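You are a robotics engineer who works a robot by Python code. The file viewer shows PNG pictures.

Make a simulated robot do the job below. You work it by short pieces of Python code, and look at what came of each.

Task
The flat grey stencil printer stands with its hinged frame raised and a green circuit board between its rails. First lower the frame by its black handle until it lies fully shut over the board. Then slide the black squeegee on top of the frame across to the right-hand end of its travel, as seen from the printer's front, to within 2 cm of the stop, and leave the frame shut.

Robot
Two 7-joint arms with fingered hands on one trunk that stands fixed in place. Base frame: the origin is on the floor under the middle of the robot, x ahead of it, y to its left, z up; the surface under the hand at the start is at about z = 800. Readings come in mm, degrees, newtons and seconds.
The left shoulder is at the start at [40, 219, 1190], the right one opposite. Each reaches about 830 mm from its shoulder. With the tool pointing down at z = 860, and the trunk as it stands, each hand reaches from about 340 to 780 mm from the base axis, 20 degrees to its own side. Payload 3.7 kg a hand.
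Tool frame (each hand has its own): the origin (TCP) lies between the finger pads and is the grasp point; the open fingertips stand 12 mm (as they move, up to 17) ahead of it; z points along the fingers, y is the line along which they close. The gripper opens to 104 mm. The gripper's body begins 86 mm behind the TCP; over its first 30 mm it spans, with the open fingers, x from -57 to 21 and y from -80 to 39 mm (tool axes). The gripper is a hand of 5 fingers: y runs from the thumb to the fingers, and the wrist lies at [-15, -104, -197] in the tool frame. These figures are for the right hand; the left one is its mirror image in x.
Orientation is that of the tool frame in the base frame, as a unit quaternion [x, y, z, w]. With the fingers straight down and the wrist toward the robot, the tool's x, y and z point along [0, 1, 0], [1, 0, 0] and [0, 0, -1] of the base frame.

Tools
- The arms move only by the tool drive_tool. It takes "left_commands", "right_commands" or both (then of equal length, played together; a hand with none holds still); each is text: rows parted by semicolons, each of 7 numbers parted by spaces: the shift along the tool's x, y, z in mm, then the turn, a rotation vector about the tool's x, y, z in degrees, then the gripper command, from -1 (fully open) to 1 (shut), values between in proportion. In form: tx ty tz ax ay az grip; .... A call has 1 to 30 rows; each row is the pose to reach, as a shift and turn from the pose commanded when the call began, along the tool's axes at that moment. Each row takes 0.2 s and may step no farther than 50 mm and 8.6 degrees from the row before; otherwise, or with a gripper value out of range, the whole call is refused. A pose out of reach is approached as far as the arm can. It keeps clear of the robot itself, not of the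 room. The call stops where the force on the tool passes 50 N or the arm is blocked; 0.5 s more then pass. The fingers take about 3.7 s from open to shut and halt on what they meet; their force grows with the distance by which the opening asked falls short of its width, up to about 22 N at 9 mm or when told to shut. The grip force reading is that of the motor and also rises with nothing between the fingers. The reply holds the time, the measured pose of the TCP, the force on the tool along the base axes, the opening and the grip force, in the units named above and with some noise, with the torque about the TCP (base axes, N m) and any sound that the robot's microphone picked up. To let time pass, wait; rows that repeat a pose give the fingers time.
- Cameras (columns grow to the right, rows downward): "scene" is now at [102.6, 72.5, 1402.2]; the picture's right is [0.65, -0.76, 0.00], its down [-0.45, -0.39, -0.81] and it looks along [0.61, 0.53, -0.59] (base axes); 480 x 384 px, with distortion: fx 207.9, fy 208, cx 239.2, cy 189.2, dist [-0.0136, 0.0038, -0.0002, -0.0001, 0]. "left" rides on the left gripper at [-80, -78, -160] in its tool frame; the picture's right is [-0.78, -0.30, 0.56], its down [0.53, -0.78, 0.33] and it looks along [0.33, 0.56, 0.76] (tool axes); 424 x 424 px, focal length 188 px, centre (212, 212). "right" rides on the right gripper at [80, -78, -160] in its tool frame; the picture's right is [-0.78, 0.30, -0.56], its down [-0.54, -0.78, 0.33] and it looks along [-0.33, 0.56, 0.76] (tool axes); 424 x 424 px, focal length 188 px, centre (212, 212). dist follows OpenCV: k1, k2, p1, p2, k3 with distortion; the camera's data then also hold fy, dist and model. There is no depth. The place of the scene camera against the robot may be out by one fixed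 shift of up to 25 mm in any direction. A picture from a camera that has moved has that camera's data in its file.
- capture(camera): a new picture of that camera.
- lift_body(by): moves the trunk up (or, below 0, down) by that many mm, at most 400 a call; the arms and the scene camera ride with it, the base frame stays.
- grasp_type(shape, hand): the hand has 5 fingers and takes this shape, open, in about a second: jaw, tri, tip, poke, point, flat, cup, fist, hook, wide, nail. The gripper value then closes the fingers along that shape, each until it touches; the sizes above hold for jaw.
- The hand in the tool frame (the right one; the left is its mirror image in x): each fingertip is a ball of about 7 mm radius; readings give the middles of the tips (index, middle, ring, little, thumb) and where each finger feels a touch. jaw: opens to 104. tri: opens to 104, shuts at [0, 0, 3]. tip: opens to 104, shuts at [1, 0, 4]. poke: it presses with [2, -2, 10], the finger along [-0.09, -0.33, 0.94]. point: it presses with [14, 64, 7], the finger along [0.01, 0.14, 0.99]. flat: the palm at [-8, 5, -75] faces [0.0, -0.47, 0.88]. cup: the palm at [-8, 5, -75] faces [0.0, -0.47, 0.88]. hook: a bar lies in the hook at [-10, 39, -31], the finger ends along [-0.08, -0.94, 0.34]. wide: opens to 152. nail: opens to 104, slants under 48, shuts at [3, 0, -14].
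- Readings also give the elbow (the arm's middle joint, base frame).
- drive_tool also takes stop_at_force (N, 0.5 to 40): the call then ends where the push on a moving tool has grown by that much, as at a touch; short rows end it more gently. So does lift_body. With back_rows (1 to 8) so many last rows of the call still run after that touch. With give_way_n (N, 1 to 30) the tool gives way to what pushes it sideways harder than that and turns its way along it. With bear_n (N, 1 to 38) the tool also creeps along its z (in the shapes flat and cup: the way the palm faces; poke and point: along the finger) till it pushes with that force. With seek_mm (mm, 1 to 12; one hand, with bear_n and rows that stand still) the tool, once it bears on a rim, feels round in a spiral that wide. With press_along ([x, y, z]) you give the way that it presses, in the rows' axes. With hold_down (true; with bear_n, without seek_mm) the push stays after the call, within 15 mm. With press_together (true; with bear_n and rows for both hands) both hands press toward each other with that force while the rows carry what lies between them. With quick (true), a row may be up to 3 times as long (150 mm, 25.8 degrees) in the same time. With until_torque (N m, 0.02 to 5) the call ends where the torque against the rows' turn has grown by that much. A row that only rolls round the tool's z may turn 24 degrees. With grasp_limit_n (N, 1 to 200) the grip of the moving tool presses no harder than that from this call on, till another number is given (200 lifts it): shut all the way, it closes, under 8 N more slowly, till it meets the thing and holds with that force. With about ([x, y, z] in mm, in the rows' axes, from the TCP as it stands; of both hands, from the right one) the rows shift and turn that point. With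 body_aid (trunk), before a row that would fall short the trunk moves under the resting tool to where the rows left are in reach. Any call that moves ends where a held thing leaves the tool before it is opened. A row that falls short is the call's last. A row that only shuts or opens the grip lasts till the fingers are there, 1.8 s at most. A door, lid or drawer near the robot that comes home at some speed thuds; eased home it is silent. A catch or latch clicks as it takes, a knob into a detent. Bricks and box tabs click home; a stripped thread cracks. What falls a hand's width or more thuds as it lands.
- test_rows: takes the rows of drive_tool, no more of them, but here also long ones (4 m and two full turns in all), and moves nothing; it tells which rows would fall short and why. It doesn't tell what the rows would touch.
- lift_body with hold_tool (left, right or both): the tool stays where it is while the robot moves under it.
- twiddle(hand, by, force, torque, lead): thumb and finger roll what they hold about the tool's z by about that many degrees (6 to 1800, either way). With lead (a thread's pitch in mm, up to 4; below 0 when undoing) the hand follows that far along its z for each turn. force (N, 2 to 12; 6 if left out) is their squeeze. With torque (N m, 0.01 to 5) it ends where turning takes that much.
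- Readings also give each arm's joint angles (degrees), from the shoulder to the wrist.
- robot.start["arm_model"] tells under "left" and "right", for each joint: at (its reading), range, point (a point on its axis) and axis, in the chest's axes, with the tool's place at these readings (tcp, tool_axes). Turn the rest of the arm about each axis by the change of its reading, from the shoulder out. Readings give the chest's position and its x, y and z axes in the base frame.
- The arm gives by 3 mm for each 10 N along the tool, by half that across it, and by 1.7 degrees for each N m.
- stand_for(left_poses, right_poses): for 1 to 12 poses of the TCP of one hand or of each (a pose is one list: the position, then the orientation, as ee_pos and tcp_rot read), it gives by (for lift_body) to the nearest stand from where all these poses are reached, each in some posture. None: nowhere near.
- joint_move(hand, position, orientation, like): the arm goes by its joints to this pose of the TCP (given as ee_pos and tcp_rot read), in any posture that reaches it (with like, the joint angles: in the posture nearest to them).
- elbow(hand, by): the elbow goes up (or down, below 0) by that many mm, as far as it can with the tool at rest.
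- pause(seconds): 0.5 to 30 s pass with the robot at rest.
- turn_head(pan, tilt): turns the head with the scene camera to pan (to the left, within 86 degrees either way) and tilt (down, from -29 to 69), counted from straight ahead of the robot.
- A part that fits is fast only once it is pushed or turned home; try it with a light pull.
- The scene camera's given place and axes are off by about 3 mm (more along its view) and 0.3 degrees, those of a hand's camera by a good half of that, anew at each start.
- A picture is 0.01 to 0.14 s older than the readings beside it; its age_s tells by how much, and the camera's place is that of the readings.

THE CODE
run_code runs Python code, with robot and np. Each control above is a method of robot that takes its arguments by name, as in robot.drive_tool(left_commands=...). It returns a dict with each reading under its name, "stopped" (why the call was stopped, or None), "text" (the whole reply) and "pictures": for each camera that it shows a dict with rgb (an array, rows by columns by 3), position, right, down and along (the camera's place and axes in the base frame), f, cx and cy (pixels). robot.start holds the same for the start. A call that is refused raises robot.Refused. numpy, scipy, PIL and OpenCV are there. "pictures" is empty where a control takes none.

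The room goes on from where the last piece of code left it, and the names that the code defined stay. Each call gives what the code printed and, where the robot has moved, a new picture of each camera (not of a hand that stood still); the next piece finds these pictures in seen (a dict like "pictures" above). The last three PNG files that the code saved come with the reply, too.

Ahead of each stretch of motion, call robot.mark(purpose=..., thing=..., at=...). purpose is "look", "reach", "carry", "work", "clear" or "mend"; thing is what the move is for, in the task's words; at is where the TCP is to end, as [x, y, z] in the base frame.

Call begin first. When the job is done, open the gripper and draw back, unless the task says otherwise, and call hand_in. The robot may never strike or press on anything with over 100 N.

Request:
begin()

```text
The code runs in /workdir/runs/start0.
clock: 0.0
left_ee_pos: [282.7, 320.4, 1374.4]
left_tcp_rot: [0.707, 0.708, -0.001, 0.0]
left_ft_force: [0.5, 0.9, 0.1]
left_ft_torque: [0.03, 0.0, 0.01]
left_finger_gap: 103.6
left_finger_force: 0.1
left_shape: jaw
left_fingertips: [[-6.8, 58.6, 3.5], [10.8, 59.2, 3.6], [28.2, 60.4, 0.1], [43.3, 56.8, -19.7], [0.7, -59.6, 2.1]]
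left_joint angles: [20.1, 128.8, 33.5, 100.2, 128.4, -93.4, 28.7]
left_elbow: [-14.8, 461.1, 1391.5]
right_ee_pos: [425.9, 23.7, 1285.3]
right_tcp_rot: [0.707, 0.707, 0.0, 0.0]
right_ft_force: [0.0, 0.7, -0.3]
right_ft_torque: [-0.01, -0.01, -0.04]
right_finger_gap: 103.7
right_finger_force: 0.0
right_shape: jaw
right_fingertips: [[6.2, 57.5, 3.3], [-11.1, 58.7, 4.4], [-28.0, 58.8, 0.0], [-43.2, 56.7, -19.0], [-0.4, -59.5, 2.2]]
right_joint angles: [137.9, 13.3, -92.0, 88.8, -79.4, 90.6, -104.5]
right_elbow: [251.6, -275.3, 1419.8]
trunk travel left (down, up): [-427.0, 44.0]
chest position: [1.3, 1.7, 1190.3]
chest axes: [[1.0, 0.0004, -0.0008], [-0.0004, 1.0, -0.0015], [0.0008, 0.0015, 1.0]]
head pan, tilt: [40.8, 36.0]
at 0 s; pictures: scene, right, left
```

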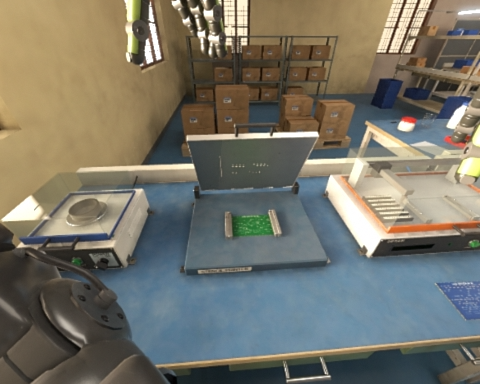

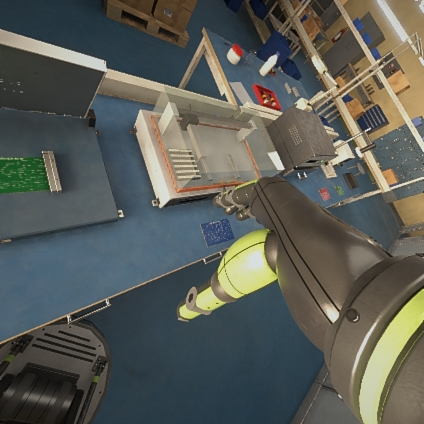

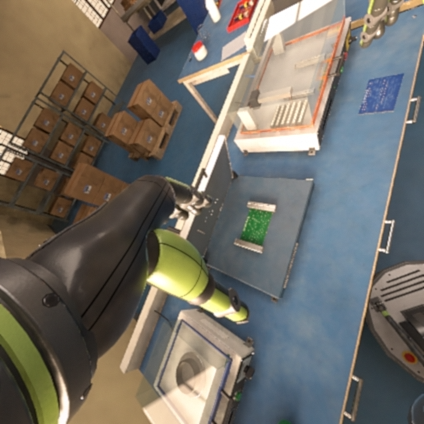

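```python
from PIL import Image
import cv2, json
S=robot.start
print(S.keys())
for k,p in S['pictures'].items():
    print(k,{a:(b if a!='rgb' else b.shape) for a,b in p.items()})
print(S['arm_model'])
def crop(p,box,sc,name):
    im=Image.fromarray(p['rgb']).crop(box)
    im=im.resize((im.width*sc,im.height*sc),Image.BICUBIC); im.save(name)
crop(S['pictures']['scene'],(165,105,345,285),6,'a.png')
crop(S['pictures']['left'],(170,120,340,320),5,'b.png')
crop(S['pictures']['right'],(0,0,170,260),4,'c.png')
```

```text
dict_keys(['stopped', 'text', 'clock', 'left_ee_pos', 'left_tcp_rot', 'left_ft_force', 'left_ft_torque', 'left_finger_gap', 'left_finger_force', 'left_shape', 'left_fingertips', 'left_joint angles', 'left_elbow', 'right_ee_pos', 'right_tcp_rot', 'right_ft_force', 'right_ft_torque', 'right_finger_gap', 'right_finger_force', 'right_shape', 'right_fingertips', 'right_joint angles', 'right_elbow', 'trunk travel left (down, up)', 'chest position', 'chest axes', 'head pan, tilt', 'pictures', 'arm_model'])
scene {'position': array([ 102.6,   72.5, 1402.2]), 'right': array([ 6.533e-01, -7.571e-01,  7.000e-04]), 'down': array([-0.4455, -0.3851, -0.8083]), 'along': array([ 0.6122,  0.5277, -0.5888]), 'f': 207.9, 'cx': 239.2, 'cy': 189.2, 'fy': 208.0, 'dist': array([-0.0136,  0.0038, -0.0002, -0.0001,  0.    ]), 'model': 'radial', 'age_s': 0.018, 'rgb': (384, 480, 3)}
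right {'position': array([ 348.2,  103.5, 1445.6]), 'right': array([ 0.2964, -0.7767,  0.5557]), 'down': array([-0.7768, -0.5345, -0.333 ]), 'along': array([ 0.5557, -0.333 , -0.7618]), 'f': 187.8, 'cx': 212.0, 'cy': 212.0, 'age_s': 0.044, 'rgb': (424, 424, 3)}
left {'position': array([ 205.2,  240.1, 1535.8]), 'right': array([-0.2931, -0.7788, -0.5545]), 'down': array([-0.7783,  0.5313, -0.3347]), 'along': array([ 0.5554,  0.3335, -0.7618]), 'f': 187.8, 'cx': 212.0, 'cy': 212.0, 'age_s': 0.022, 'rgb': (424, 424, 3)}
{'left': {'at': [20.06, 128.84, 33.5, 100.16, 128.36, -93.39, 28.7], 'range': [[-66.0, 170.0], [-23.0, 147.0], [-147.0, 147.0], [2.0, 144.0], [-164.0, 164.0], [-115.0, 115.0], [-172.0, 172.0]], 'point': [[39.1, 148.8, 0.8], [39.1, 217.3, 1.0], [18.6, 291.3, 57.1], [-16.5, 457.1, 201.9], [43.6, 426.3, 269.9], [175.7, 331.0, 384.3], [208.9, 331.1, 340.4]], 'axis': [[0.0, -1.0, -0.0015], [0.9391, -0.0005, 0.3437], [0.2155, -0.778, -0.5902], [0.7415, 0.5236, -0.4195], [-0.6634, 0.479, -0.5748], [-0.3818, -0.8774, -0.2906], [-0.6031, -0.0017, 0.7976]], 'slides': [False, False, False, False, False, False, False], 'tcp': [280.5, 316.3, 187.2], 'tool_axes': [[-0.0015, 1.0, 0.001], [1.0, 0.0015, 0.0016], [0.0016, 0.001, -1.0]]}, 'right': {'at': [137.9, 13.25, -92.04, 88.83, -79.44, 90.6, -104.49], 'range': [[-66.0, 170.0], [-23.0, 147.0], [-147.0, 147.0], [2.0, 144.0], [-164.0, 164.0], [-115.0, 115.0], [-172.0, 172.0]], 'point': [[39.1, -152.5, 0.4], [39.1, -221.0, 0.3], [101.2, -242.9, 69.0], [249.5, -274.6, 232.4], [280.6, -188.9, 262.0], [319.0, 3.7, 294.3], [352.2, 3.9, 250.5]], 'axis': [[0.0, -1.0, -0.0015], [0.7425, 0.001, -0.6698], [0.652, -0.2304, 0.7224], [-0.7366, 0.0336, 0.6755], [0.1931, 0.9676, 0.1625], [-0.7722, 0.252, -0.5832], [0.6032, 0.0028, -0.7976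]], 'slides': [False, False, False, False, False, False, False], 'tcp': [423.8, 19.4, 97.3], 'tool_axes': [[-0.0002, 1.0, 0.0033], [1.0, 0.0002, 0.0018], [0.0018, 0.0033, -1.0]]}}
at 0 s; pictures: a.png, b.png, c.png
```

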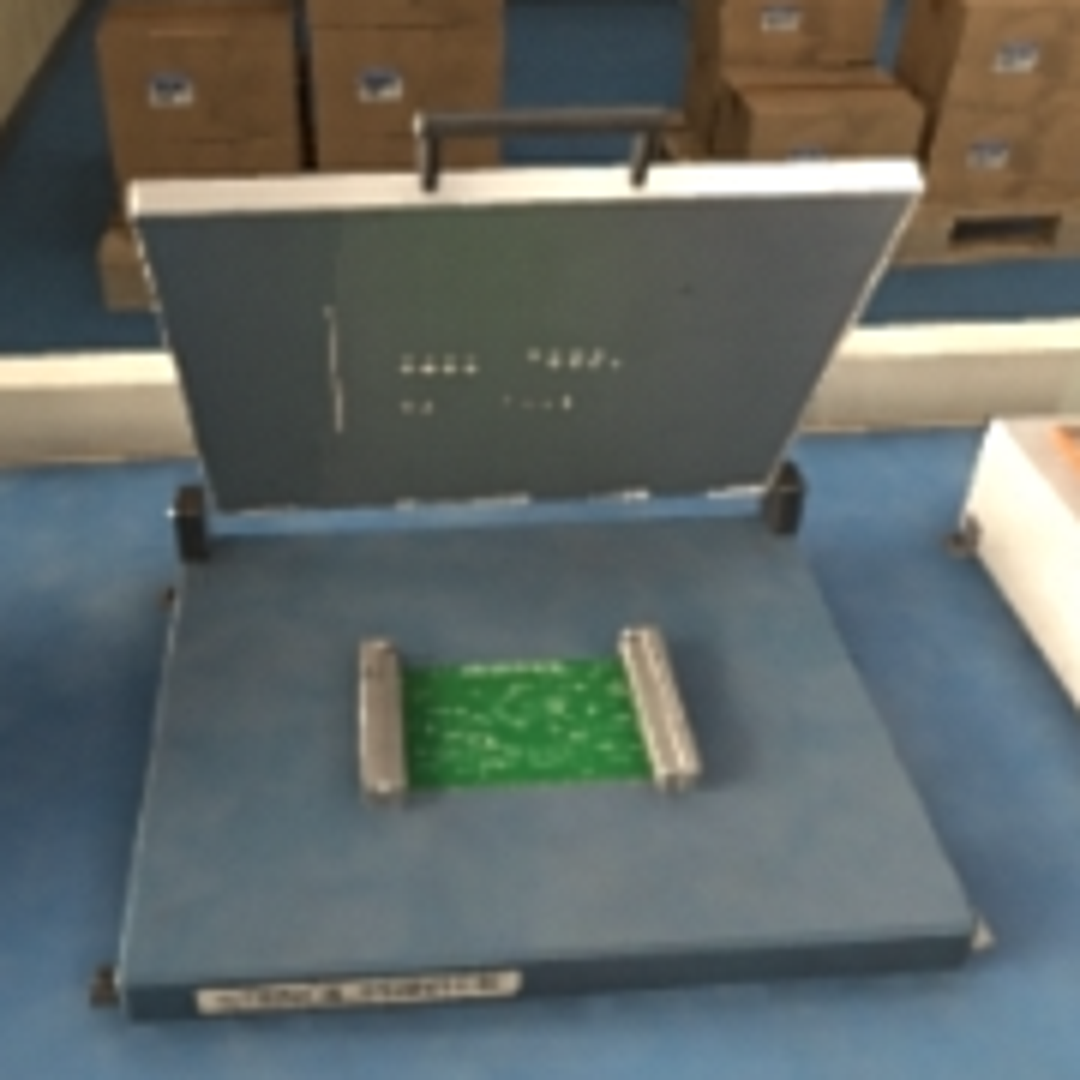

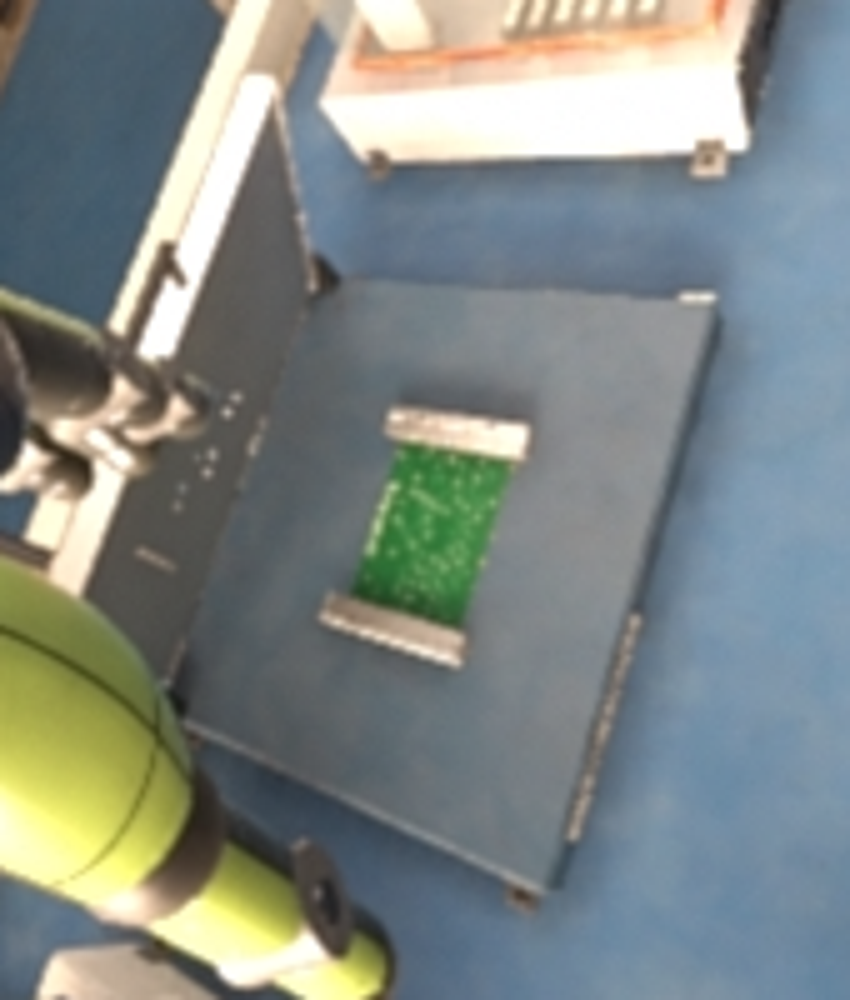

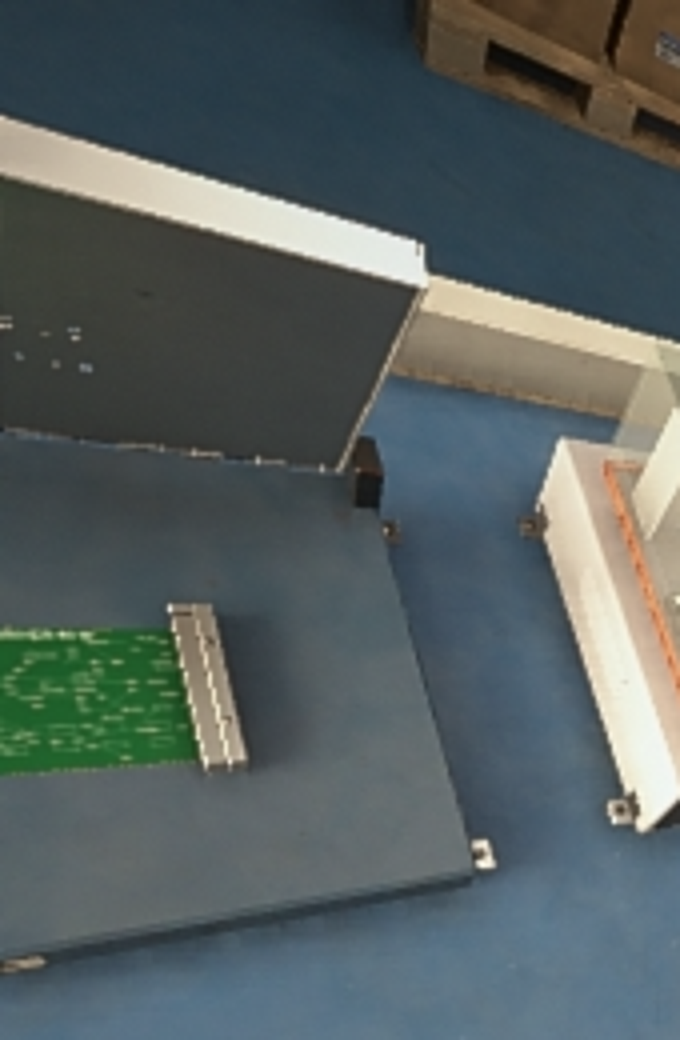

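```python
from scipy.spatial.transform import Rotation as Rot
from scipy.optimize import least_squares
np.set_printoptions(precision=3,suppress=True)
def ray(p,uv):
    u,v=uv
    if 'dist' in p:
        K=np.array([[p['f'],0,p['cx']],[0,p['fy'],p['cy']],[0,0,1]])
        x,y=cv2.undistortPoints(np.array([[[u,v]]],float),K,np.array(p['dist']))[0,0]
    else: x,y=(u-p['cx'])/p['f'],(v-p['cy'])/p['f']
    d=p['along']+x*p['right']+y*p['down']; return d/np.linalg.norm(d)
def proj(p,P,off=0):
    d=np.atleast_2d(P)-(p['position']+off)
    x=d@p['right']/(d@p['along']); y=d@p['down']/(d@p['along'])
    if 'dist' in p:
        k1,k2,p1,p2,k3=p['dist']; r2=x*x+y*y; s=1+k1*r2+k2*r2*r2
        x,y=x*s+2*p1*x*y+p2*(r2+2*x*x),y*s+p1*(r2+2*y*y)+2*p2*x*y
    return np.stack([p['cx']+p['f']*x,p['cy']+p.get('fy',p['f'])*y],1)
def tri(obs):
    A=np.zeros((3,3));b=np.zeros(3)
    for p,uv in obs:
        d=ray(p,uv);M=np.eye(3)-np.outer(d,d);A+=M;b+=M@p['position']
    P=np.linalg.solve(A,b)
    return P,[np.round(proj(p,P)[0]-uv,1) for p,uv in obs]
def avgcap(cam,n=6):
    ps=[robot.capture(camera=cam)['pictures'][cam] for i in range(n)]
    p=dict(ps[-1]); p['rgb']=np.mean([q['rgb'] for q in ps],0).round().astype(np.uint8)
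    for k in ['position','right','down','along']: p[k]=np.mean([q[k] for q in ps],0)
    return p
P0={c:avgcap(c) for c in ['scene','left','right']}
sc,le,ri=P0['scene'],P0['left'],P0['right']
A=lambda u,v:(sc,np.array([165+u/6-.5,105+v/6-.5]))
B=lambda u,v:(le,np.array([170+u/5-.5,120+v/5-.5]))
C=lambda u,v:(ri,np.array([u/4-.5,v/4-.5]))
pts={'baseFR':[A(972,932),B(718,305),C(470,876)],'baseFL':[A(125,985),B(553,888)],
'frameTRu':[A(920,190),B(275,85),C(424,287)],'frameTRt':[A(917,160),B(250,75),C(422,242)],
'railRFR':[A(700,772),B(530,427),C(247,762)],'railRBL':[A(620,632),B(386,437),C(167,605)],
'railLFL':[A(362,793),B(461,665)],'hR':[A(682,118),B(168,243)],'postR':[A(638,183),B(182,283)],'hingeR':[A(788,478),B(316,262),C(367,455)]}
for k,o in pts.items():
    print(k,*tri(o)); 
    if len(o)==3: print('   hands only',*tri(o[1:]))
crop(sc,(180,115,330,205),8,'a.png')
crop(le,(180,125,260,225),10,'b.png')
crop(ri,(0,20,130,150),8,'c.png')
```

```text
baseFR [556.063 123.408 868.777] [array([-1.1, -0.5]), array([ 0.1, -0.1]), array([1. , 0.3])]
   hands only [552.206 125.571 876.802] [array([-0.2, -0.1]), array([0. , 0.2])]
baseFL [263.137 414.195 870.174] [array([-0.1,  0. ]), array([-0. , -0.2])]
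frameTRu [ 667.971  272.577 1175.97 ] [array([-1.4,  1.2]), array([ 0.9, -1.6]), array([-0.6, -2.3])]
   hands only [ 682.121  278.29  1161.69 ] [array([0.2, 0.2]), array([ 0.2, -0.4])]
frameTRt [ 677.9    280.907 1185.608] [array([-1.5,  1.2]), array([ 0.8, -1.7]), array([-0.6, -2.1])]
   hands only [ 691.78   286.87  1172.201] [array([0., 0.]), array([ 0.1, -0.1])]
railRFR [545.103 273.719 882.953] [array([-0.5,  0.2]), array([ 0.1, -0.5]), array([-0. , -0.1])]
   hands only [547.19  275.389 876.441] [array([-0., -0.]), array([0., 0.])]
railRBL [609.562 371.72  882.041] [array([-0.7,  0.7]), array([-0. , -1.3]), array([-1.1, -0.2])]
   hands only [619.422 379.224 860.216] [array([-0.3, -0.2]), array([-0. ,  0.6])]
railLFL [410.156 399.036 889.662] [array([-0.3,  0.1]), array([ 0. , -0.3])]
hR [ 578.952  355.938 1215.102] [array([-2.6,  0.9]), array([ 0.5, -2.8])]
postR [ 580.014  371.973 1182.077] [array([-1.2,  0.4]), array([ 0.2, -1.3])]
hingeR [769.824 348.763 926.565] [array([-0.3,  0.3]), array([-0.5, -0.9]), array([-0.5,  0.8])]
   hands only [776.097 351.582 918.272] [array([-0.6, -0.5]), array([-0.3,  1.2])]
at 0 s; pictures: a.png, b.png, c.png
```

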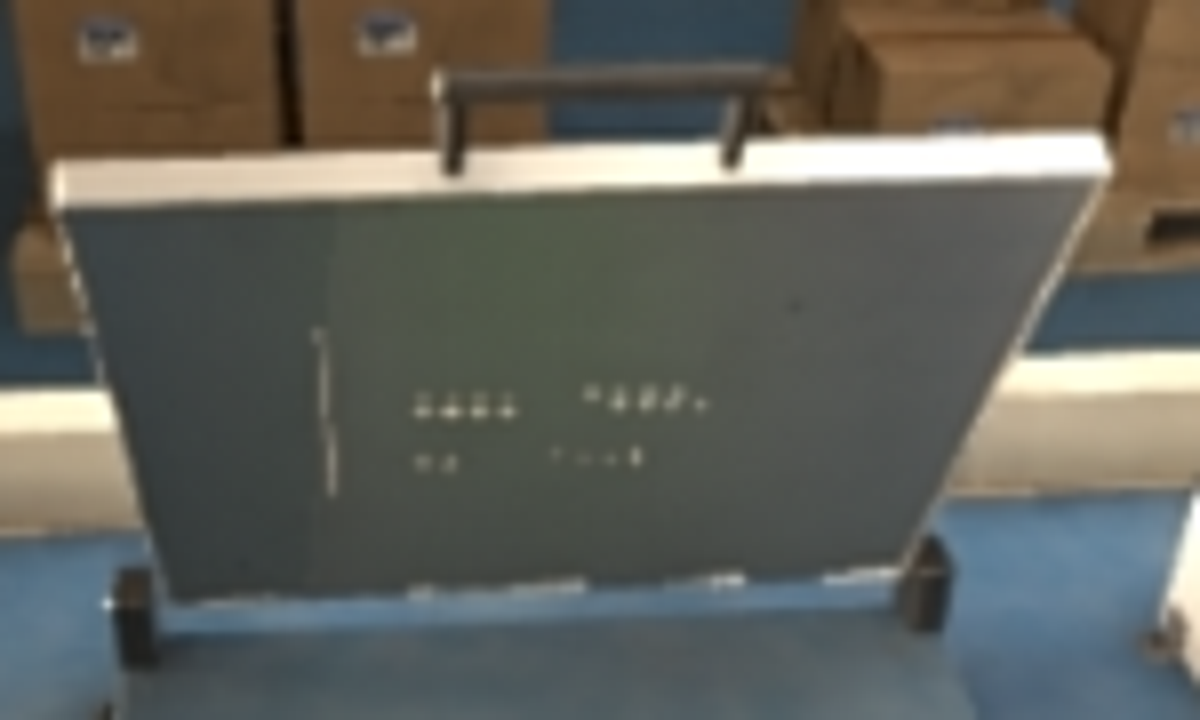

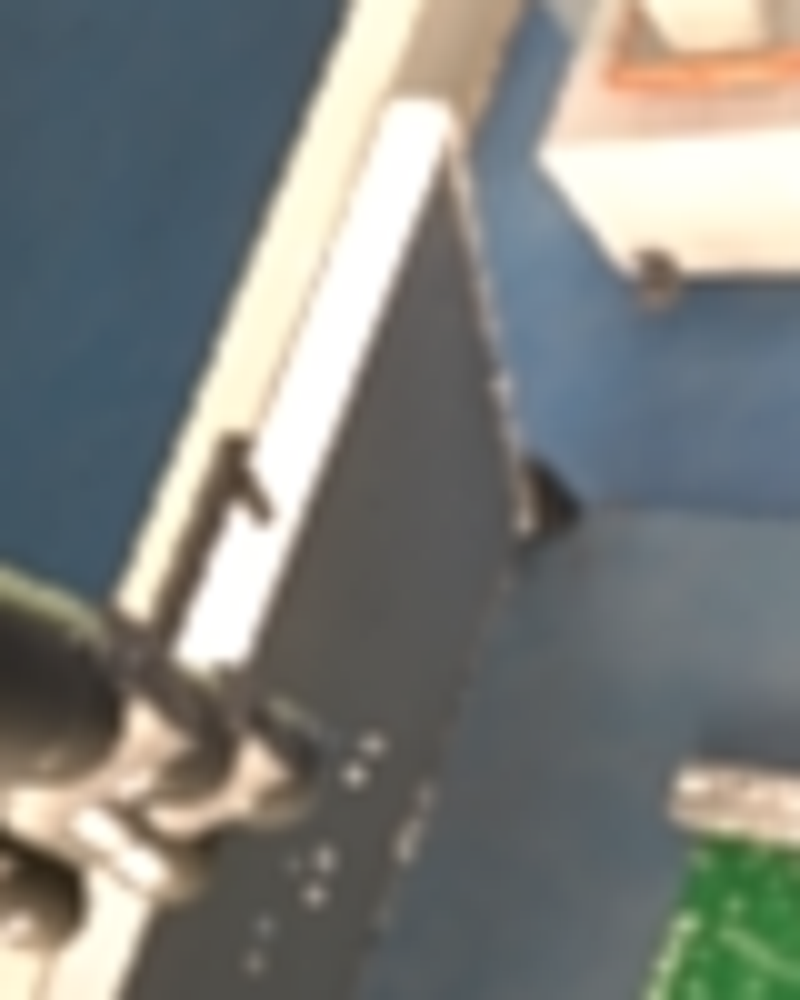

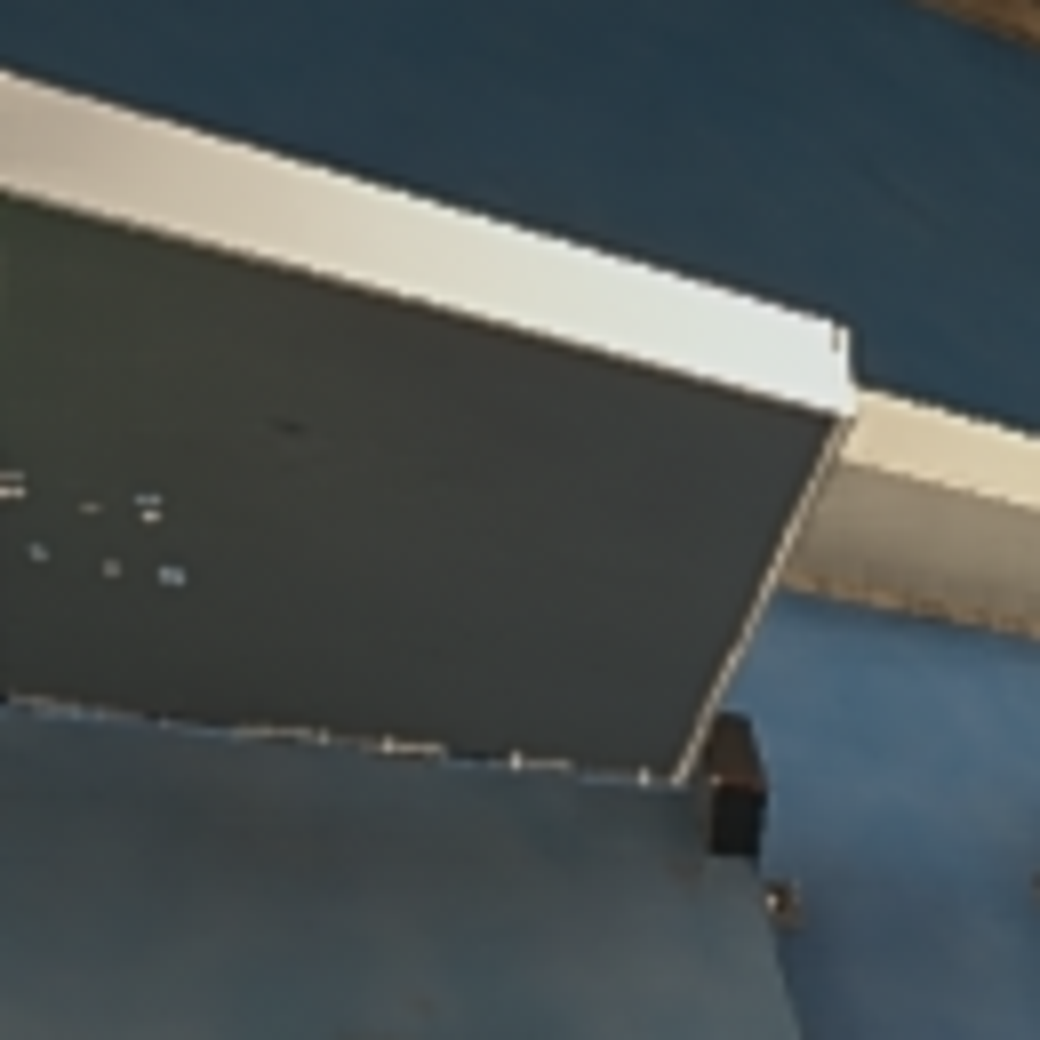

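```python
A2=lambda u,v:(sc,np.array([180+u/8-.5,115+v/8-.5]))
B2=lambda u,v:(le,np.array([180+u/10-.5,125+v/10-.5]))
C2=lambda u,v:(ri,np.array([u/8-.5,20+v/8-.5]))
init=dict(ox=410,oy=270,oz=870,yaw=45,W=206,Wf=190,Tv=190,Tw=300,th=65,L=300,t=20,Lh=35,ho=10,hl=62,pl=50,
  ru=95,rv0=100,rv1=215,rw=12,ru0=70,bu=205,bv=300,bw=50,bu0=190,sx=0,sy=0,sz=0,
  **{f'r{c}{i}':0 for c in 'slr' for i in range(3)},**{f'p{c}{i}':0 for c in 'lr' for i in range(3)})
free={'m1':[A(995,420),B(322,100),C(562,437)],'m2':[A(962,543),B(378,163),C(531,524)],'m3':[B(708,160),C(621,810)],'dot':[A2(796,305),C2(288,427)]}
for k,o in free.items():
    P=tri(o)[0]
    for i in range(3): init[k+str(i)]=P[i]
def axes(m):
    a=np.radians(m['yaw']); v=np.array([np.cos(a),np.sin(a),0]); u=np.array([np.sin(a),-np.cos(a),0]); return np.array([m['ox'],m['oy'],m['oz']]),u,v,np.array([0,0,1.])
def model(m):
    O,u,v,w=axes(m); Pp=lambda a,b,c:O+a*u+b*v+c*w
    t=np.radians(m['th']); r=-v*np.cos(t)+w*np.sin(t); n=v*np.sin(t)+w*np.cos(t)
    F=lambda a,b,c:Pp(a,m['Tv'],m['Tw'])+b*r+c*n
    L=[(Pp(m['W'],0,0),[A(972,932),B(718,305),C(470,876)]),(Pp(-m['W'],0,0),[A(125,985),B(553,888)]),
    (F(m['Wf'],0,0),[A2(1112,172),B2(452,125),C2(853,417)]),(F(m['Wf'],0,m['t']),[A2(1103,133),B2(392,97),C2(846,325)]),
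    (F(-m['Wf'],0,0),[A2(55,210)]),(F(-m['Wf'],0,m['t']),[A2(55,163)]),
    (F(m['Wf'],-m['L'],0),[A2(903,570),B2(525,535),C2(685,783)]),(F(-m['Wf'],-m['L'],0),[A2(167,605)]),
    (F(m['hl'],m['Lh'],m['ho']),[A2(785,78),B2(238,434)]),(F(-m['hl'],m['Lh'],m['ho']),[A2(433,87)]),
    (F(m['pl'],0,m['ho']),[A2(731,165),B2(264,518)]),(F(-m['pl'],0,m['ho']),[A2(454,171)]),
    (F(m['pl'],m['Lh'],m['ho']),[A2(748,79)]),(F(-m['pl'],m['Lh'],m['ho']),[A2(452,87)]),
    (Pp(m['ru'],m['rv0'],m['rw']),[A(700,772),B(530,427),C(247,762)]),(Pp(-m['ru'],m['rv0'],m['rw']),[A(362,793),B(461,665)]),
    (Pp(m['ru'],m['rv1'],m['rw']),[A(656,627),B(392,409),C(211,604)]),(Pp(-m['ru'],m['rv1'],m['rw']),[A(360,642),B(320,620)]),
    (Pp(m['bu'],m['bv'],0),[A2(943,630),B2(580,512),C2(758,856)]),(Pp(m['bu'],m['bv'],m['bw']),[A2(955,570),C2(766,783)]),
    (Pp(-m['bu'],m['bv'],0),[A2(122,668)]),(Pp(-m['bu'],m['bv'],m['bw']),[A2(110,603)]),
    ]
    for k,o in free.items(): L.append((np.array([m[k+str(i)] for i in range(3)]),o))
    return L
def cam(p,m):
    c='s' if p is sc else 'l' if p is le else 'r'
    R=Rot.from_rotvec(np.radians([m[f'r{c}{i}'] for i in range(3)]))
    q=dict(p)
    for k in ['right','down','along']: q[k]=R.apply(p[k])
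    q['position']=p['position']+(np.array([m['sx'],m['sy'],m['sz']]) if c=='s' else np.array([m[f'p{c}{i}'] for i in range(3)]))
    return q
keys=list(init)
def res(x):
    m=dict(zip(keys,x)); r=[]
    for P,o in model(m):
        for p,uv in o: r+=list((proj(cam(p,m),P)[0]-uv)/0.5)
    r+=[m[f'r{c}{i}']/(0.25 if c=='s' else 0.15) for c in 'slr' for i in range(3)]+[m[f'p{c}{i}']/1.5 for c in 'lr' for i in range(3)]+[m[k]/14 for k in ['sx','sy','sz']]
    return np.array(r)
s=least_squares(res,[init[k] for k in keys],loss='soft_l1'); M=dict(zip(keys,s.x)); sd=np.sqrt(np.diag(np.linalg.pinv(s.jac.T@s.jac)))
print({k:(round(M[k],1),round(e,1)) for k,e in zip(keys,sd)}); print(np.round(s.fun*.5,1))
for P,o in model(M): print(P)
```

```text
code3:46: RuntimeWarning: invalid value encountered in sqrt
  s=least_squares(res,[init[k] for k in keys],loss='soft_l1'); M=dict(zip(keys,s.x)); sd=np.sqrt(np.diag(np.linalg.pinv(s.jac.T@s.jac)))
{'ox': (np.float64(415.8), np.float64(3.1)), 'oy': (np.float64(274.4), np.float64(3.3)), 'oz': (np.float64(842.8), np.float64(11.3)), 'yaw': (np.float64(45.0), np.float64(0.2)), 'W': (np.float64(212.6), np.float64(3.7)), 'Wf': (np.float64(190.3), np.float64(3.1)), 'Tv': (np.float64(197.1), np.float64(3.9)), 'Tw': (np.float64(313.7), np.float64(6.8)), 'th': (np.float64(64.6), np.float64(0.4)), 'L': (np.float64(298.7), np.float64(6.8)), 't': (np.float64(19.2), np.float64(1.0)), 'Lh': (np.float64(41.0), np.float64(1.7)), 'ho': (np.float64(9.8), np.float64(1.4)), 'hl': (np.float64(58.4), np.float64(1.8)), 'pl': (np.float64(50.4), np.float64(1.1)), 'ru': (np.float64(94.6), np.float64(1.7)), 'rv0': (np.float64(102.4), np.float64(2.8)), 'rv1': (np.float64(224.3), np.float64(4.5)), 'rw': (np.float64(13.2), np.float64(3.9)), 'ru0': (np.float64(452.5),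 np.float64(0.0)), 'bu': (np.float64(219.6), np.float64(4.0)), 'bv': (np.float64(330.6), np.float64(6.0)), 'bw': (np.float64(42.3), np.float64(2.2)), 'bu0': (np.float64(307.9), np.float64(nan)), 'sx': (np.float64(-0.6), np.float64(3.9)), 'sy': (np.float64(3.6), np.float64(3.2)), 'sz': (np.float64(-12.9), np.float64(3.4)), 'rs0': (np.float64(-0.2), np.float64(0.2)), 'rs1': (np.float64(0.1), np.float64(0.2)), 'rs2': (np.float64(0.2), np.float64(0.2)), 'rl0': (np.float64(0.2), np.float64(0.2)), 'rl1': (np.float64(0.0), np.float64(0.1)), 'rl2': (np.float64(-0.0), np.float64(0.1)), 'rr0': (np.float64(-0.1), np.float64(0.1)), 'rr1': (np.float64(-0.1), np.float64(0.1)), 'rr2': (np.float64(0.0), np.float64(0.1)), 'pl0': (np.float64(0.2), np.float64(1.4)), 'pl1': (np.float64(0.7), np.float64(1.6)), 'pl2': (np.float64(-0.9), np.float64(1.7)), 'pr0': (np.float64(-0.2), np.float64(1.4)), 'pr1': (np.float64(-0.7), np.float64(1.7)), 'pr2': (np.float64(1.1), np.float64(1.8)), 'm10': (np.float64(939.2), np.float64(15.1)), 'm11': (np.float64(277.5), np.float64(3.9)), 'm12': (np.float64(909.3), np.float64(12.7)), 'm20': (np.float64(921.0), np.float64(16.5)), 'm21': (np.float64(270.9), np.float64(4.1)), 'm22': (np.float64(811.9), np.float64(16.5)), 'm30': (np.float64(697.0), np.float64(12.7)), 'm31': (np.float64(55.4), np.float64(3.7)), 'm32': (np.float64(818.7), np.float64(20.5)), 'dot0': (np.float64(640.3), np.float64(6.9)), 'dot1': (np.float64(374.1), np.float64(5.2)), 'dot2': (np.float64(1091.6), np.float64(7.5))}
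[ 0.3 -0.2 -0.   0.6  0.6  0.2  0.2 -0.1 -0.  -0.1  0.2  0.4 -0.  -1.
  0.5  0.  -0.3  0.3  0.1  0.5 -0.4 -0.  -0.2 -0.9  0.2 -0.2  0.   0.7
  0.2 -1.8 -0.4 -0.3 -0.1  0.1 -1.5  0.1  0.3 -0.1 -0.4 -0.1 -0.1 -0.1
 -0.1  0.3 -0.3  0.   0.3  0.   0.2 -0.1  0.3  0.2  0.1  0.4  0.2  0.2
  0.3 -0.3 -0.9  0.   0.2  0.2 -0.1 -0.3 -0.1  0.   0.1  0.  -0.  -0.2
 -0.2  0.4  0.1 -0.7 -0.1 -0.1 -0.  -0.1 -0.1 -0.1 -0.2  0.1 -0.   0.1
  0.  -0.2 -0.   0.4  0.2  0.1 -0.2 -0.4  0.1  0.9  0.6  0.1 -0.1 -0.
 -0.   0.1  0.2  0.2 -0.1 -0.1 -0.3  0.2  0.3  0.7  0.1 -0.1 -0.2 -0.2
  0.   0.1  0.2 -0.3 -0.1 -0.2  0.4 -0.   0.1 -0.5]
[566.22  124.16  842.779]
[265.311 424.633 842.779]
[ 689.699  279.385 1156.471]
[ 701.968  291.672 1164.713]
[ 420.358  548.337 1156.471]
[ 432.627  560.623 1164.713]
[780.214 370.031 886.612]
[510.873 638.983 886.612]
[ 590.205  366.414 1197.691]
[ 507.531  448.969 1197.691]
[ 596.968  384.494 1160.674]
[ 525.601  455.758 1160.674]
[ 584.551  372.06  1197.691]
[ 513.185  443.323 1197.691]
[555.072 279.968 855.99 ]
[421.136 413.71  855.99 ]
[641.229 366.25  855.99 ]
[507.293 499.993 855.99 ]
[804.77  353.194 842.779]
[804.77  353.194 885.104]
[494.    663.514 842.779]
[494.    663.514 885.104]
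[939.155 277.466 909.337]
[920.962 270.877 811.922]
[697.045  55.41  818.716]
[ 640.271  374.053 1091.554]
at 0 s; pictures: none, as the robot has not moved
```

```python
O,U,V,Wz=axes(M)
PP=lambda a,b,c:O+a*U+b*V+c*Wz
def toP(P): d=np.array(P)-O; return np.array([d@U,d@V,d@Wz])
def ori(tilt,yaw=None):
    a=np.radians(M['yaw'] if yaw is None else yaw); v=np.array([np.cos(a),np.sin(a),0]); t=np.radians(tilt)
    y=v*np.cos(t)+Wz*np.sin(t); z=v*np.sin(t)-Wz*np.cos(t); return Rot.from_matrix(np.stack([np.cross(y,z),y,z],1))
def rows(cur,poses):
    p0,R0=cur; out=[]
    for p,R,g in poses:
        out.append(' '.join(f'{x:.2f}' for x in [*R0.inv().apply(p-p0),*np.degrees((R0.inv()*R).as_rotvec())])+f' {g:.3f}')
    return '; '.join(out)
def meas(r,h='left'): return np.array(r[h+'_ee_pos']),Rot.from_quat(r[h+'_tcp_rot'])
def slerp(R0,R1,s): return R0*Rot.from_rotvec((R0.inv()*R1).as_rotvec()*s)
cur=meas(S)
Hv,Hw,Rh=345,25,365
def hand(th,u=15): t=np.radians(th); return PP(u,Hv-Rh*np.cos(t),Hw+Rh*np.sin(t))
print(hand(64.6,0))
for t0,t1 in [(15,45),(25,45),(10,50)]:
    R=ori(t0); pre=hand(64.6)-R.apply([0,0,75])
    poses=[(pre,R,-.3),(hand(64.6),R,-.3)]+[(hand(64.6*(1-s)),ori(t0+(t1-t0)*s),1) for s in np.linspace(.1,1,10)]
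    print(t0,t1,pre,robot.test_rows(left_commands=rows(cur,poses))['text'])
```

```text
[ 548.915  407.739 1197.497]
15 45 [ 545.814  383.404 1269.941] left hand would fall short: row 9, 10, 11, 12 (row 9: joint 1, 2, 6 at its end (1 is at the shoulder); short by 26.0 mm and 2.0 degrees; another posture of the arm reaches the last pose; with body_aid the robot looks for a place from which the rows are in reach)
left fingertips at the last pose, as now bent (base frame): [[447.0, 275.0, 909.0], [436.0, 288.0, 909.0], [422.0, 298.0, 912.0], [401.0, 298.0, 924.0], [384.0, 220.0, 827.0]]
25 45 [ 537.133  374.711 1265.47 ] left hand would fall short: row 8, 9, 10, 11, 12 (row 8: joint 2, 6 at its end (1 is at the shoulder); short by 7.0 mm and 1.0 degrees; another posture of the arm reaches the last pose; with body_aid the robot looks for a place from which the rows are in reach)
left fingertips at the last pose, as now bent (base frame): [[447.0, 275.0, 909.0], [436.0, 288.0, 909.0], [422.0, 298.0, 912.0], [401.0, 298.0, 924.0], [384.0, 220.0, 827.0]]
10 50 [ 550.327  387.924 1271.357] left hand would fall short: row 9, 10, 11, 12 (row 9: joint 1, 2, 6 at its end (1 is at the shoulder); short by 31.0 mm and 3.0 degrees; another posture of the arm reaches the last pose; with body_aid the robot looks for a place from which the rows are in reach)
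left fingertips at the last pose, as now bent (base frame): [[444.0, 272.0, 912.0], [433.0, 285.0, 913.0], [420.0, 296.0, 916.0], [397.0, 295.0, 926.0], [387.0, 223.0, 823.0]]
at 0 s; pictures: scene
```

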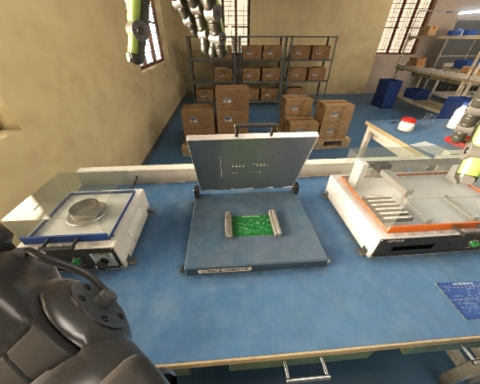

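```python
AM=S['arm_model']
def fk(q,h='left',chest=None,full=False):
    a=AM[h]; c=np.array(S['chest position'] if chest is None else chest); Cx=np.array(S['chest axes']).T
    R=np.eye(3); t=np.zeros(3); pts=[]
    for i in range(7):
        p=np.array(a['point'][i]); ax=np.array(a['axis'][i]); pts.append(c+Cx@(R@p+t))
        Ri=Rot.from_rotvec(ax/np.linalg.norm(ax)*np.radians(q[i]-a['at'][i])).as_matrix()
        t=t+R@(p-Ri@p); R=R@Ri
    P=c+Cx@(R@np.array(a['tcp'])+t); Rt=Rot.from_matrix(Cx@R@np.array(a['tool_axes']).T)
    return (P,Rt,pts) if full else (P,Rt)
def ik(P,R,q0,h='left',chest=None,w=0.02):
    rg=np.array(AM[h]['range'])
    def f(q):
        p,r=fk(q,h,chest); return np.r_[p-P,np.degrees((r*R.inv()).as_rotvec())*5,w*(q-q0)]
    s=least_squares(f,np.clip(q0,rg[:,0]+2.1,rg[:,1]-2.1),bounds=(rg[:,0]+2,rg[:,1]-2),max_nfev=60); return s.x,np.linalg.norm(s.fun[:6])
rg=np.array(AM['left']['range']); rng=np.random.default_rng(0)
def sols(P,R,n=24,chest=None):
    out=[]
    for i in range(n):
        q,e=ik(P,R,rng.uniform(rg[:,0],rg[:,1]),chest=chest)
        if e<1: out.append(q)
    out.sort(key=lambda q:(q[5]>0,fk(q,full=True)[2][3][2]))
    for q in out: print('  ',q.round(0),fk(q,chest=chest,full=True)[2][3].round(0))
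for th,t in [(64.6,15),(0,45),(0,25)]:
    print(th,t); sols(hand(th),ori(t))
for t0,t1 in [(10,35),(5,25),(0,15),(0,0),(15,15)]:
    R=ori(t0); pre=hand(64.6)-R.apply([0,0,75])
    poses=[(pre,R,-.3),(hand(64.6),R,-.3)]+[(hand(64.6*(1-s)),ori(t0+(t1-t0)*s),1) for s in np.linspace(.1,1,10)]
    print(t0,t1,pre,robot.test_rows(left_commands=rows(cur,poses))['text'])
```

```text
64.6 15
   [  81.   47.  -43.   95.   27. -113.   55.] [ 267.  440. 1171.]
   [  81.   47.  -43.   95.   27. -113.   55.] [ 267.  440. 1171.]
   [ 149.   43. -145.   95.   76.  -72.   86.] [ 178.  426. 1389.]
   [ 149.   43. -145.   95.   76.  -72.   86.] [ 178.  426. 1389.]
   [-25. 145.  23.  95.  84. -63.  88.] [ 170.  395. 1422.]
   [-25. 145.  23.  95.  84. -63.  88.] [ 170.  395. 1422.]
   [ 146.  -21.  139.   95. -147.  -21.    7.] [ 223.  118. 1431.]
   [ 146.  -21.  139.   95. -147.  -21.    7.] [ 222.  118. 1431.]
   [  67.   10.    5.   95.  151.  112. -170.] [ 336.  276. 1088.]
   [ 80. -21.  41.  95. 115.  85. 165.] [ 339.  118. 1155.]
   [  92.   52.  -60.   95. -142.  108. -116.] [ 248.  459. 1207.]
   [ 127.   54. -109.   95. -120.   91. -101.] [ 205.  465. 1305.]
   [ -37.  132.   45.   95. -109.   79.  -96.] [ 185.  443. 1363.]
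   [-25. 145.  23.  95. -96.  63. -92.] [ 170.  395. 1422.]
   [ 149.  -17.  145.   95.   13.   19. -158.] [ 212.  138. 1446.]
0 45
   [ -3.  19. -39. 118. -69. -91.  77.] [ 40. 308. 886.]
   [-20. -21.  -8. 118. -92. -45.  69.] [-41. 103. 907.]
   [-20. -21.  -8. 118. -92. -45.  69.] [-41. 103. 907.]
   [-20. -21.  -8. 118. -92. -45.  69.] [-41. 103. 907.]
   [   8.   28.  -54.  118.  -60. -105.   83.] [ 93. 356. 909.]
   [  15.   32.  -61.  118.  -55. -111.   87.] [120. 372. 924.]
   [  17.   33.  -64.  118.  -53. -113.   89.] [130. 377. 930.]
   [  17.   33.  -64.  118.  -53. -113.   89.] [130. 377. 930.]
   [  17.   33.  -64.  118.  -53. -113.   89.] [130. 377. 930.]
   [ -14.    1.  -23.  118.  100.   70. -109.] [-17. 217. 878.]
   [  -8.   12.  -32.  118.  106.   83. -106.] [ 14. 273. 879.]
   [  -3.   18.  -39.  118.  110.   91. -103.] [ 39. 306. 885.]
   [  4.  25. -48. 118. 116. 100. -99.] [ 73. 340. 899.]
0 25
   [ -5.   4. -21. 126. -53. -86.  53.] [ 31. 233. 874.]
   [ -8.  -5. -15. 126. -56. -78.  47.] [ 16. 186. 876.]
   [ -9. -10. -12. 126. -58. -74.  44.] [ 10. 160. 880.]
   [ -9. -11. -12. 126. -58. -73.  44.] [  9. 154. 881.]
   [   3.   20.  -34.  126.  -44. -101.   66.] [ 74. 316. 890.]
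   [-11. -20.  -7. 126. -60. -64.  38.] [  4. 108. 895.]
   [-11. -21.  -6. 126. -60. -63.  38.] [  4. 103. 897.]
   [-11. -21.  -6. 126. -60. -63.  38.] [  4. 103. 897.]
   [-11. -21.  -6. 126. -60. -63.  38.] [  4. 103. 897.]
   [   6.   23.  -37.  126.  -41. -104.   69.] [ 86. 332. 897.]
   [  18.   34.  -51.  126.  -30. -113.   83.] [134. 382. 935.]
   [  92.   28. -138.  126.   35. -110.  157.] [ 327.  355. 1188.]
   [  97.   23. -144.  126.   40. -105.  163.] [ 337.  330. 1212.]
   [ -11.  -21.   -6.  126.  120.   63. -142.] [  4. 103. 897.]
   [  14.   32.  -48.  126.  147.  111. -100.] [123. 372. 925.]
   [ 18.  34. -51. 126. 150. 113. -97.] [134. 383. 935.]
   [  98.   21. -145.  126. -139.  104.  -15.] [ 339.  324. 1217.]
10 35 [ 550.327  387.924 1271.357] left hand would fall short: row 10, 11, 12 (row 10: joint 1, 2 at its end (1 is at the shoulder); short by 38.0 mm and 2.0 degrees; another posture of the arm reaches the last pose; with body_aid the robot looks for a place from which the rows are in reach)
left fingertips at the last pose, as now bent (base frame): [[451.0, 279.0, 901.0], [440.0, 292.0, 900.0], [427.0, 303.0, 904.0], [407.0, 304.0, 918.0], [379.0, 215.0, 834.0]]
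5 25 [ 554.911  392.514 1272.211] left hand would fall short: row 10, 11, 12 (row 10: joint 1, 2 at its end (1 is at the shoulder); short by 8.0 mm and 0.0 degrees; another posture of the arm reaches the last pose; with body_aid the robot looks for a place from which the rows are in reach)
left fingertips at the last pose, as now bent (base frame): [[455.0, 282.0, 892.0], [443.0, 295.0, 891.0], [431.0, 307.0, 895.0], [413.0, 310.0, 911.0], [375.0, 211.0, 843.0]]
0 15 [ 559.53   397.14  1272.497] left hand would fall short: row 11, 12 (row 11: joint 1, 2 at its end (1 is at the shoulder); short by 16.0 mm and 1.0 degrees; another posture of the arm reaches the last pose; with body_aid the robot looks for a place from which the rows are in reach)
left fingertips at the last pose, as now bent (base frame): [[457.0, 285.0, 882.0], [445.0, 297.0, 881.0], [433.0, 309.0, 885.0], [417.0, 314.0, 903.0], [372.0, 209.0, 853.0]]
0 0 [ 559.53   397.14  1272.497] every row is in reach
left fingertips at the last pose, as now bent (base frame): [[458.0, 285.0, 867.0], [446.0, 298.0, 866.0], [435.0, 311.0, 870.0], [422.0, 319.0, 889.0], [371.0, 207.0, 868.0]]
15 15 [ 545.814  383.404 1269.941] left hand would fall short: row 11, 12 (row 11: joint 1, 2 at its end (1 is at the shoulder); short by 26.0 mm and 0.0 degrees; another posture of the arm reaches the last pose; with body_aid the robot looks for a place from which the rows are in reach)
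left fingertips at the last pose, as now bent (base frame): [[457.0, 285.0, 882.0], [445.0, 297.0, 881.0], [433.0, 309.0, 885.0], [417.0, 314.0, 903.0], [372.0, 209.0, 853.0]]
at 0 s; pictures: scene
```

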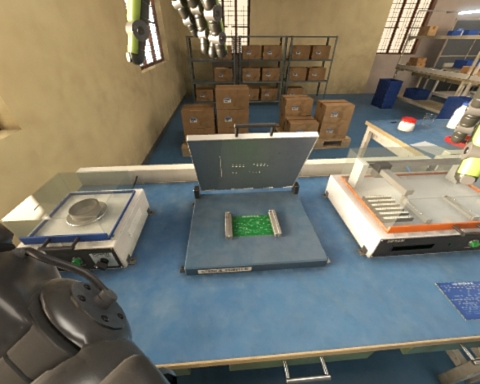

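```python
_,_,pts=fk(np.array(AM['left']['at']),full=True)
def track(poses,q0,chest=None,pr=True):
    q=np.array(q0,float); out=[]
    for P,R,*_ in poses:
        mid=rg.mean(1); half=(rg[:,1]-rg[:,0])/2; qq=q.copy()
        def f(x):
            p,r=fk(x,'left',chest); return np.r_[p-P,np.degrees((r*R.inv()).as_rotvec())*5,0.01*(x-qq),0.5*((x-mid)/half)**4]
        s=least_squares(f,np.clip(q,rg[:,0]+1.1,rg[:,1]-1.1),bounds=(rg[:,0]+1,rg[:,1]-1),max_nfev=150); q=s.x; out.append(q)
        pt=fk(q,chest=chest,full=True)[2]
        if pr: print('  ',q.round(0),round(np.linalg.norm(s.fun[:6]),1),pt[3].round(0),pt[5].round(0))
    return out
for t0,t1 in [(20,45),(30,45),(40,45),(25,35)]:
    R=ori(t0); pre=hand(64.6)-R.apply([0,0,75])
    poses=[(pre,R,-.3),(hand(64.6),R,-.3)]+[(hand(64.6*(1-s)),ori(t0+(t1-t0)*s),1) for s in np.linspace(.125,1,8)]
    print(t0,t1); qs=track(poses,[85,55,-60,100,27,-100,60])
```

```text
20 45
   [ 105.   50.  -66.   95.   41. -112.   64.] 0.0 [ 249.  451. 1253.] [ 414.  272. 1418.]
   [ 100.   56.  -75.   99.   41. -103.   71.] 0.0 [ 231.  470. 1231.] [ 432.  291. 1347.]
   [ 103.   58.  -83.  112.   41. -107.   83.] 0.0 [ 221.  477. 1236.] [ 395.  253. 1313.]
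   [ 107.   57.  -93.  122.   40. -110.   95.] 0.0 [ 220.  475. 1244.] [ 361.  219. 1272.]
   [ 110.   54. -105.  130.   39. -114.  109.] 0.0 [ 232.  464. 1255.] [ 330.  189. 1225.]
   [ 117.   44. -124.  135.   41. -114.  129.] 0.0 [ 258.  429. 1288.] [ 304.  163. 1173.]
   [ 117.   30. -138.  136.   45. -114.  150.] 0.0 [ 297.  367. 1304.] [ 283.  142. 1117.]
   [ 111.   17. -146.  133.   48. -114.  166.] 2.2 [ 332.  300. 1286.] [ 269.  125. 1060.]
   [ 103.   13. -146.  126.   48. -114.  169.] 26.1 [ 348.  278. 1244.] [ 276.  108. 1016.]
   [  93.   13. -146.  116.   42. -114.  167.] 44.5 [ 352.  279. 1188.] [287. 106. 960.]
30 45
   [ 101.   52.  -67.  106.   32. -113.   68.] 0.0 [ 243.  459. 1238.] [ 389.  247. 1381.]
   [  96.   57.  -74.  106.   30. -103.   74.] 0.0 [ 226.  475. 1217.] [ 415.  274. 1316.]
   [  98.   58.  -81.  117.   30. -108.   84.] 0.0 [ 222.  478. 1221.] [ 381.  240. 1285.]
   [ 102.   57.  -91.  126.   30. -114.   95.] 0.0 [ 226.  474. 1228.] [ 350.  208. 1247.]
   [ 116.   50. -117.  132.   36. -114.  116.] 0.0 [ 238.  452. 1279.] [ 322.  180. 1204.]
   [ 121.   38. -133.  136.   42. -114.  138.] 0.0 [ 269.  402. 1314.] [ 298.  157. 1156.]
   [ 118.   24. -143.  136.   47. -114.  157.] 0.0 [ 307.  337. 1317.] [ 279.  137. 1104.]
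   [ 111.   15. -146.  132.   50. -114.  167.] 11.9 [ 334.  291. 1288.] [ 272.  119. 1059.]
   [ 103.   12. -146.  125.   49. -114.  169.] 31.1 [ 348.  274. 1245.] [ 278.  105. 1015.]
   [  93.   13. -146.  116.   42. -114.  167.] 44.5 [ 352.  279. 1188.] [287. 106. 960.]
40 45
   [  96.   54.  -67.  115.   20. -114.   70.] 0.0 [ 241.  463. 1220.] [ 369.  227. 1339.]
   [  90.   58.  -73.  112.   17. -103.   76.] 0.0 [ 224.  478. 1198.] [ 403.  261. 1281.]
   [  91.   58.  -78.  121.   16. -110.   83.] 0.0 [ 225.  478. 1198.] [ 370.  229. 1254.]
   [ 109.   55. -105.  128.   24. -114.  102.] 0.0 [ 228.  469. 1249.] [ 341.  200. 1220.]
   [ 123.   44. -130.  133.   35. -114.  126.] 0.0 [ 247.  428. 1312.] [ 315.  174. 1181.]
   [ 124.   30. -142.  136.   43. -114.  147.] 0.0 [ 281.  367. 1336.] [ 293.  151. 1138.]
   [ 119.   19. -146.  135.   49. -114.  161.] 5.3 [ 313.  312. 1324.] [ 278.  132. 1095.]
   [ 112.   13. -146.  131.   52. -114.  167.] 21.6 [ 335.  281. 1291.] [ 276.  113. 1058.]
   [ 103.   11. -146.  125.   50. -114.  169.] 36.0 [ 349.  270. 1245.] [ 280.  103. 1015.]
   [  93.   13. -146.  116.   42. -114.  167.] 44.5 [ 352.  279. 1188.] [287. 106. 960.]
25 35
   [ 103.   51.  -67.  101.   37. -113.   66.] 0.0 [ 246.  455. 1246.] [ 401.  259. 1400.]
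   [  98.   57.  -74.  103.   35. -103.   73.] 0.0 [ 228.  473. 1224.] [ 423.  282. 1332.]
   [ 101.   58.  -82.  114.   37. -107.   83.] 0.0 [ 221.  477. 1230.] [ 389.  248. 1303.]
   [ 105.   57.  -92.  123.   38. -111.   95.] 0.0 [ 222.  475. 1239.] [ 359.  217. 1268.]
   [ 109.   54. -104.  130.   39. -114.  108.] 0.0 [ 232.  465. 1252.] [ 331.  190. 1227.]
   [ 114.   47. -119.  135.   41. -114.  125.] 0.0 [ 253.  439. 1275.] [ 308.  166. 1181.]
   [ 114.   37. -131.  136.   43. -114.  142.] 0.0 [ 285.  398. 1285.] [ 289.  147. 1132.]
   [ 109.   27. -139.  135.   44. -114.  156.] 0.0 [ 318.  351. 1271.] [ 275.  133. 1080.]
   [ 102.   19. -144.  130.   43. -114.  166.] 0.0 [ 340.  312. 1237.] [ 265.  124. 1025.]
   [  93.   16. -146.  123.   40. -114.  169.] 4.5 [ 348.  297. 1190.] [265. 119. 972.]
at 0 s; pictures: none, as the robot has not moved
```

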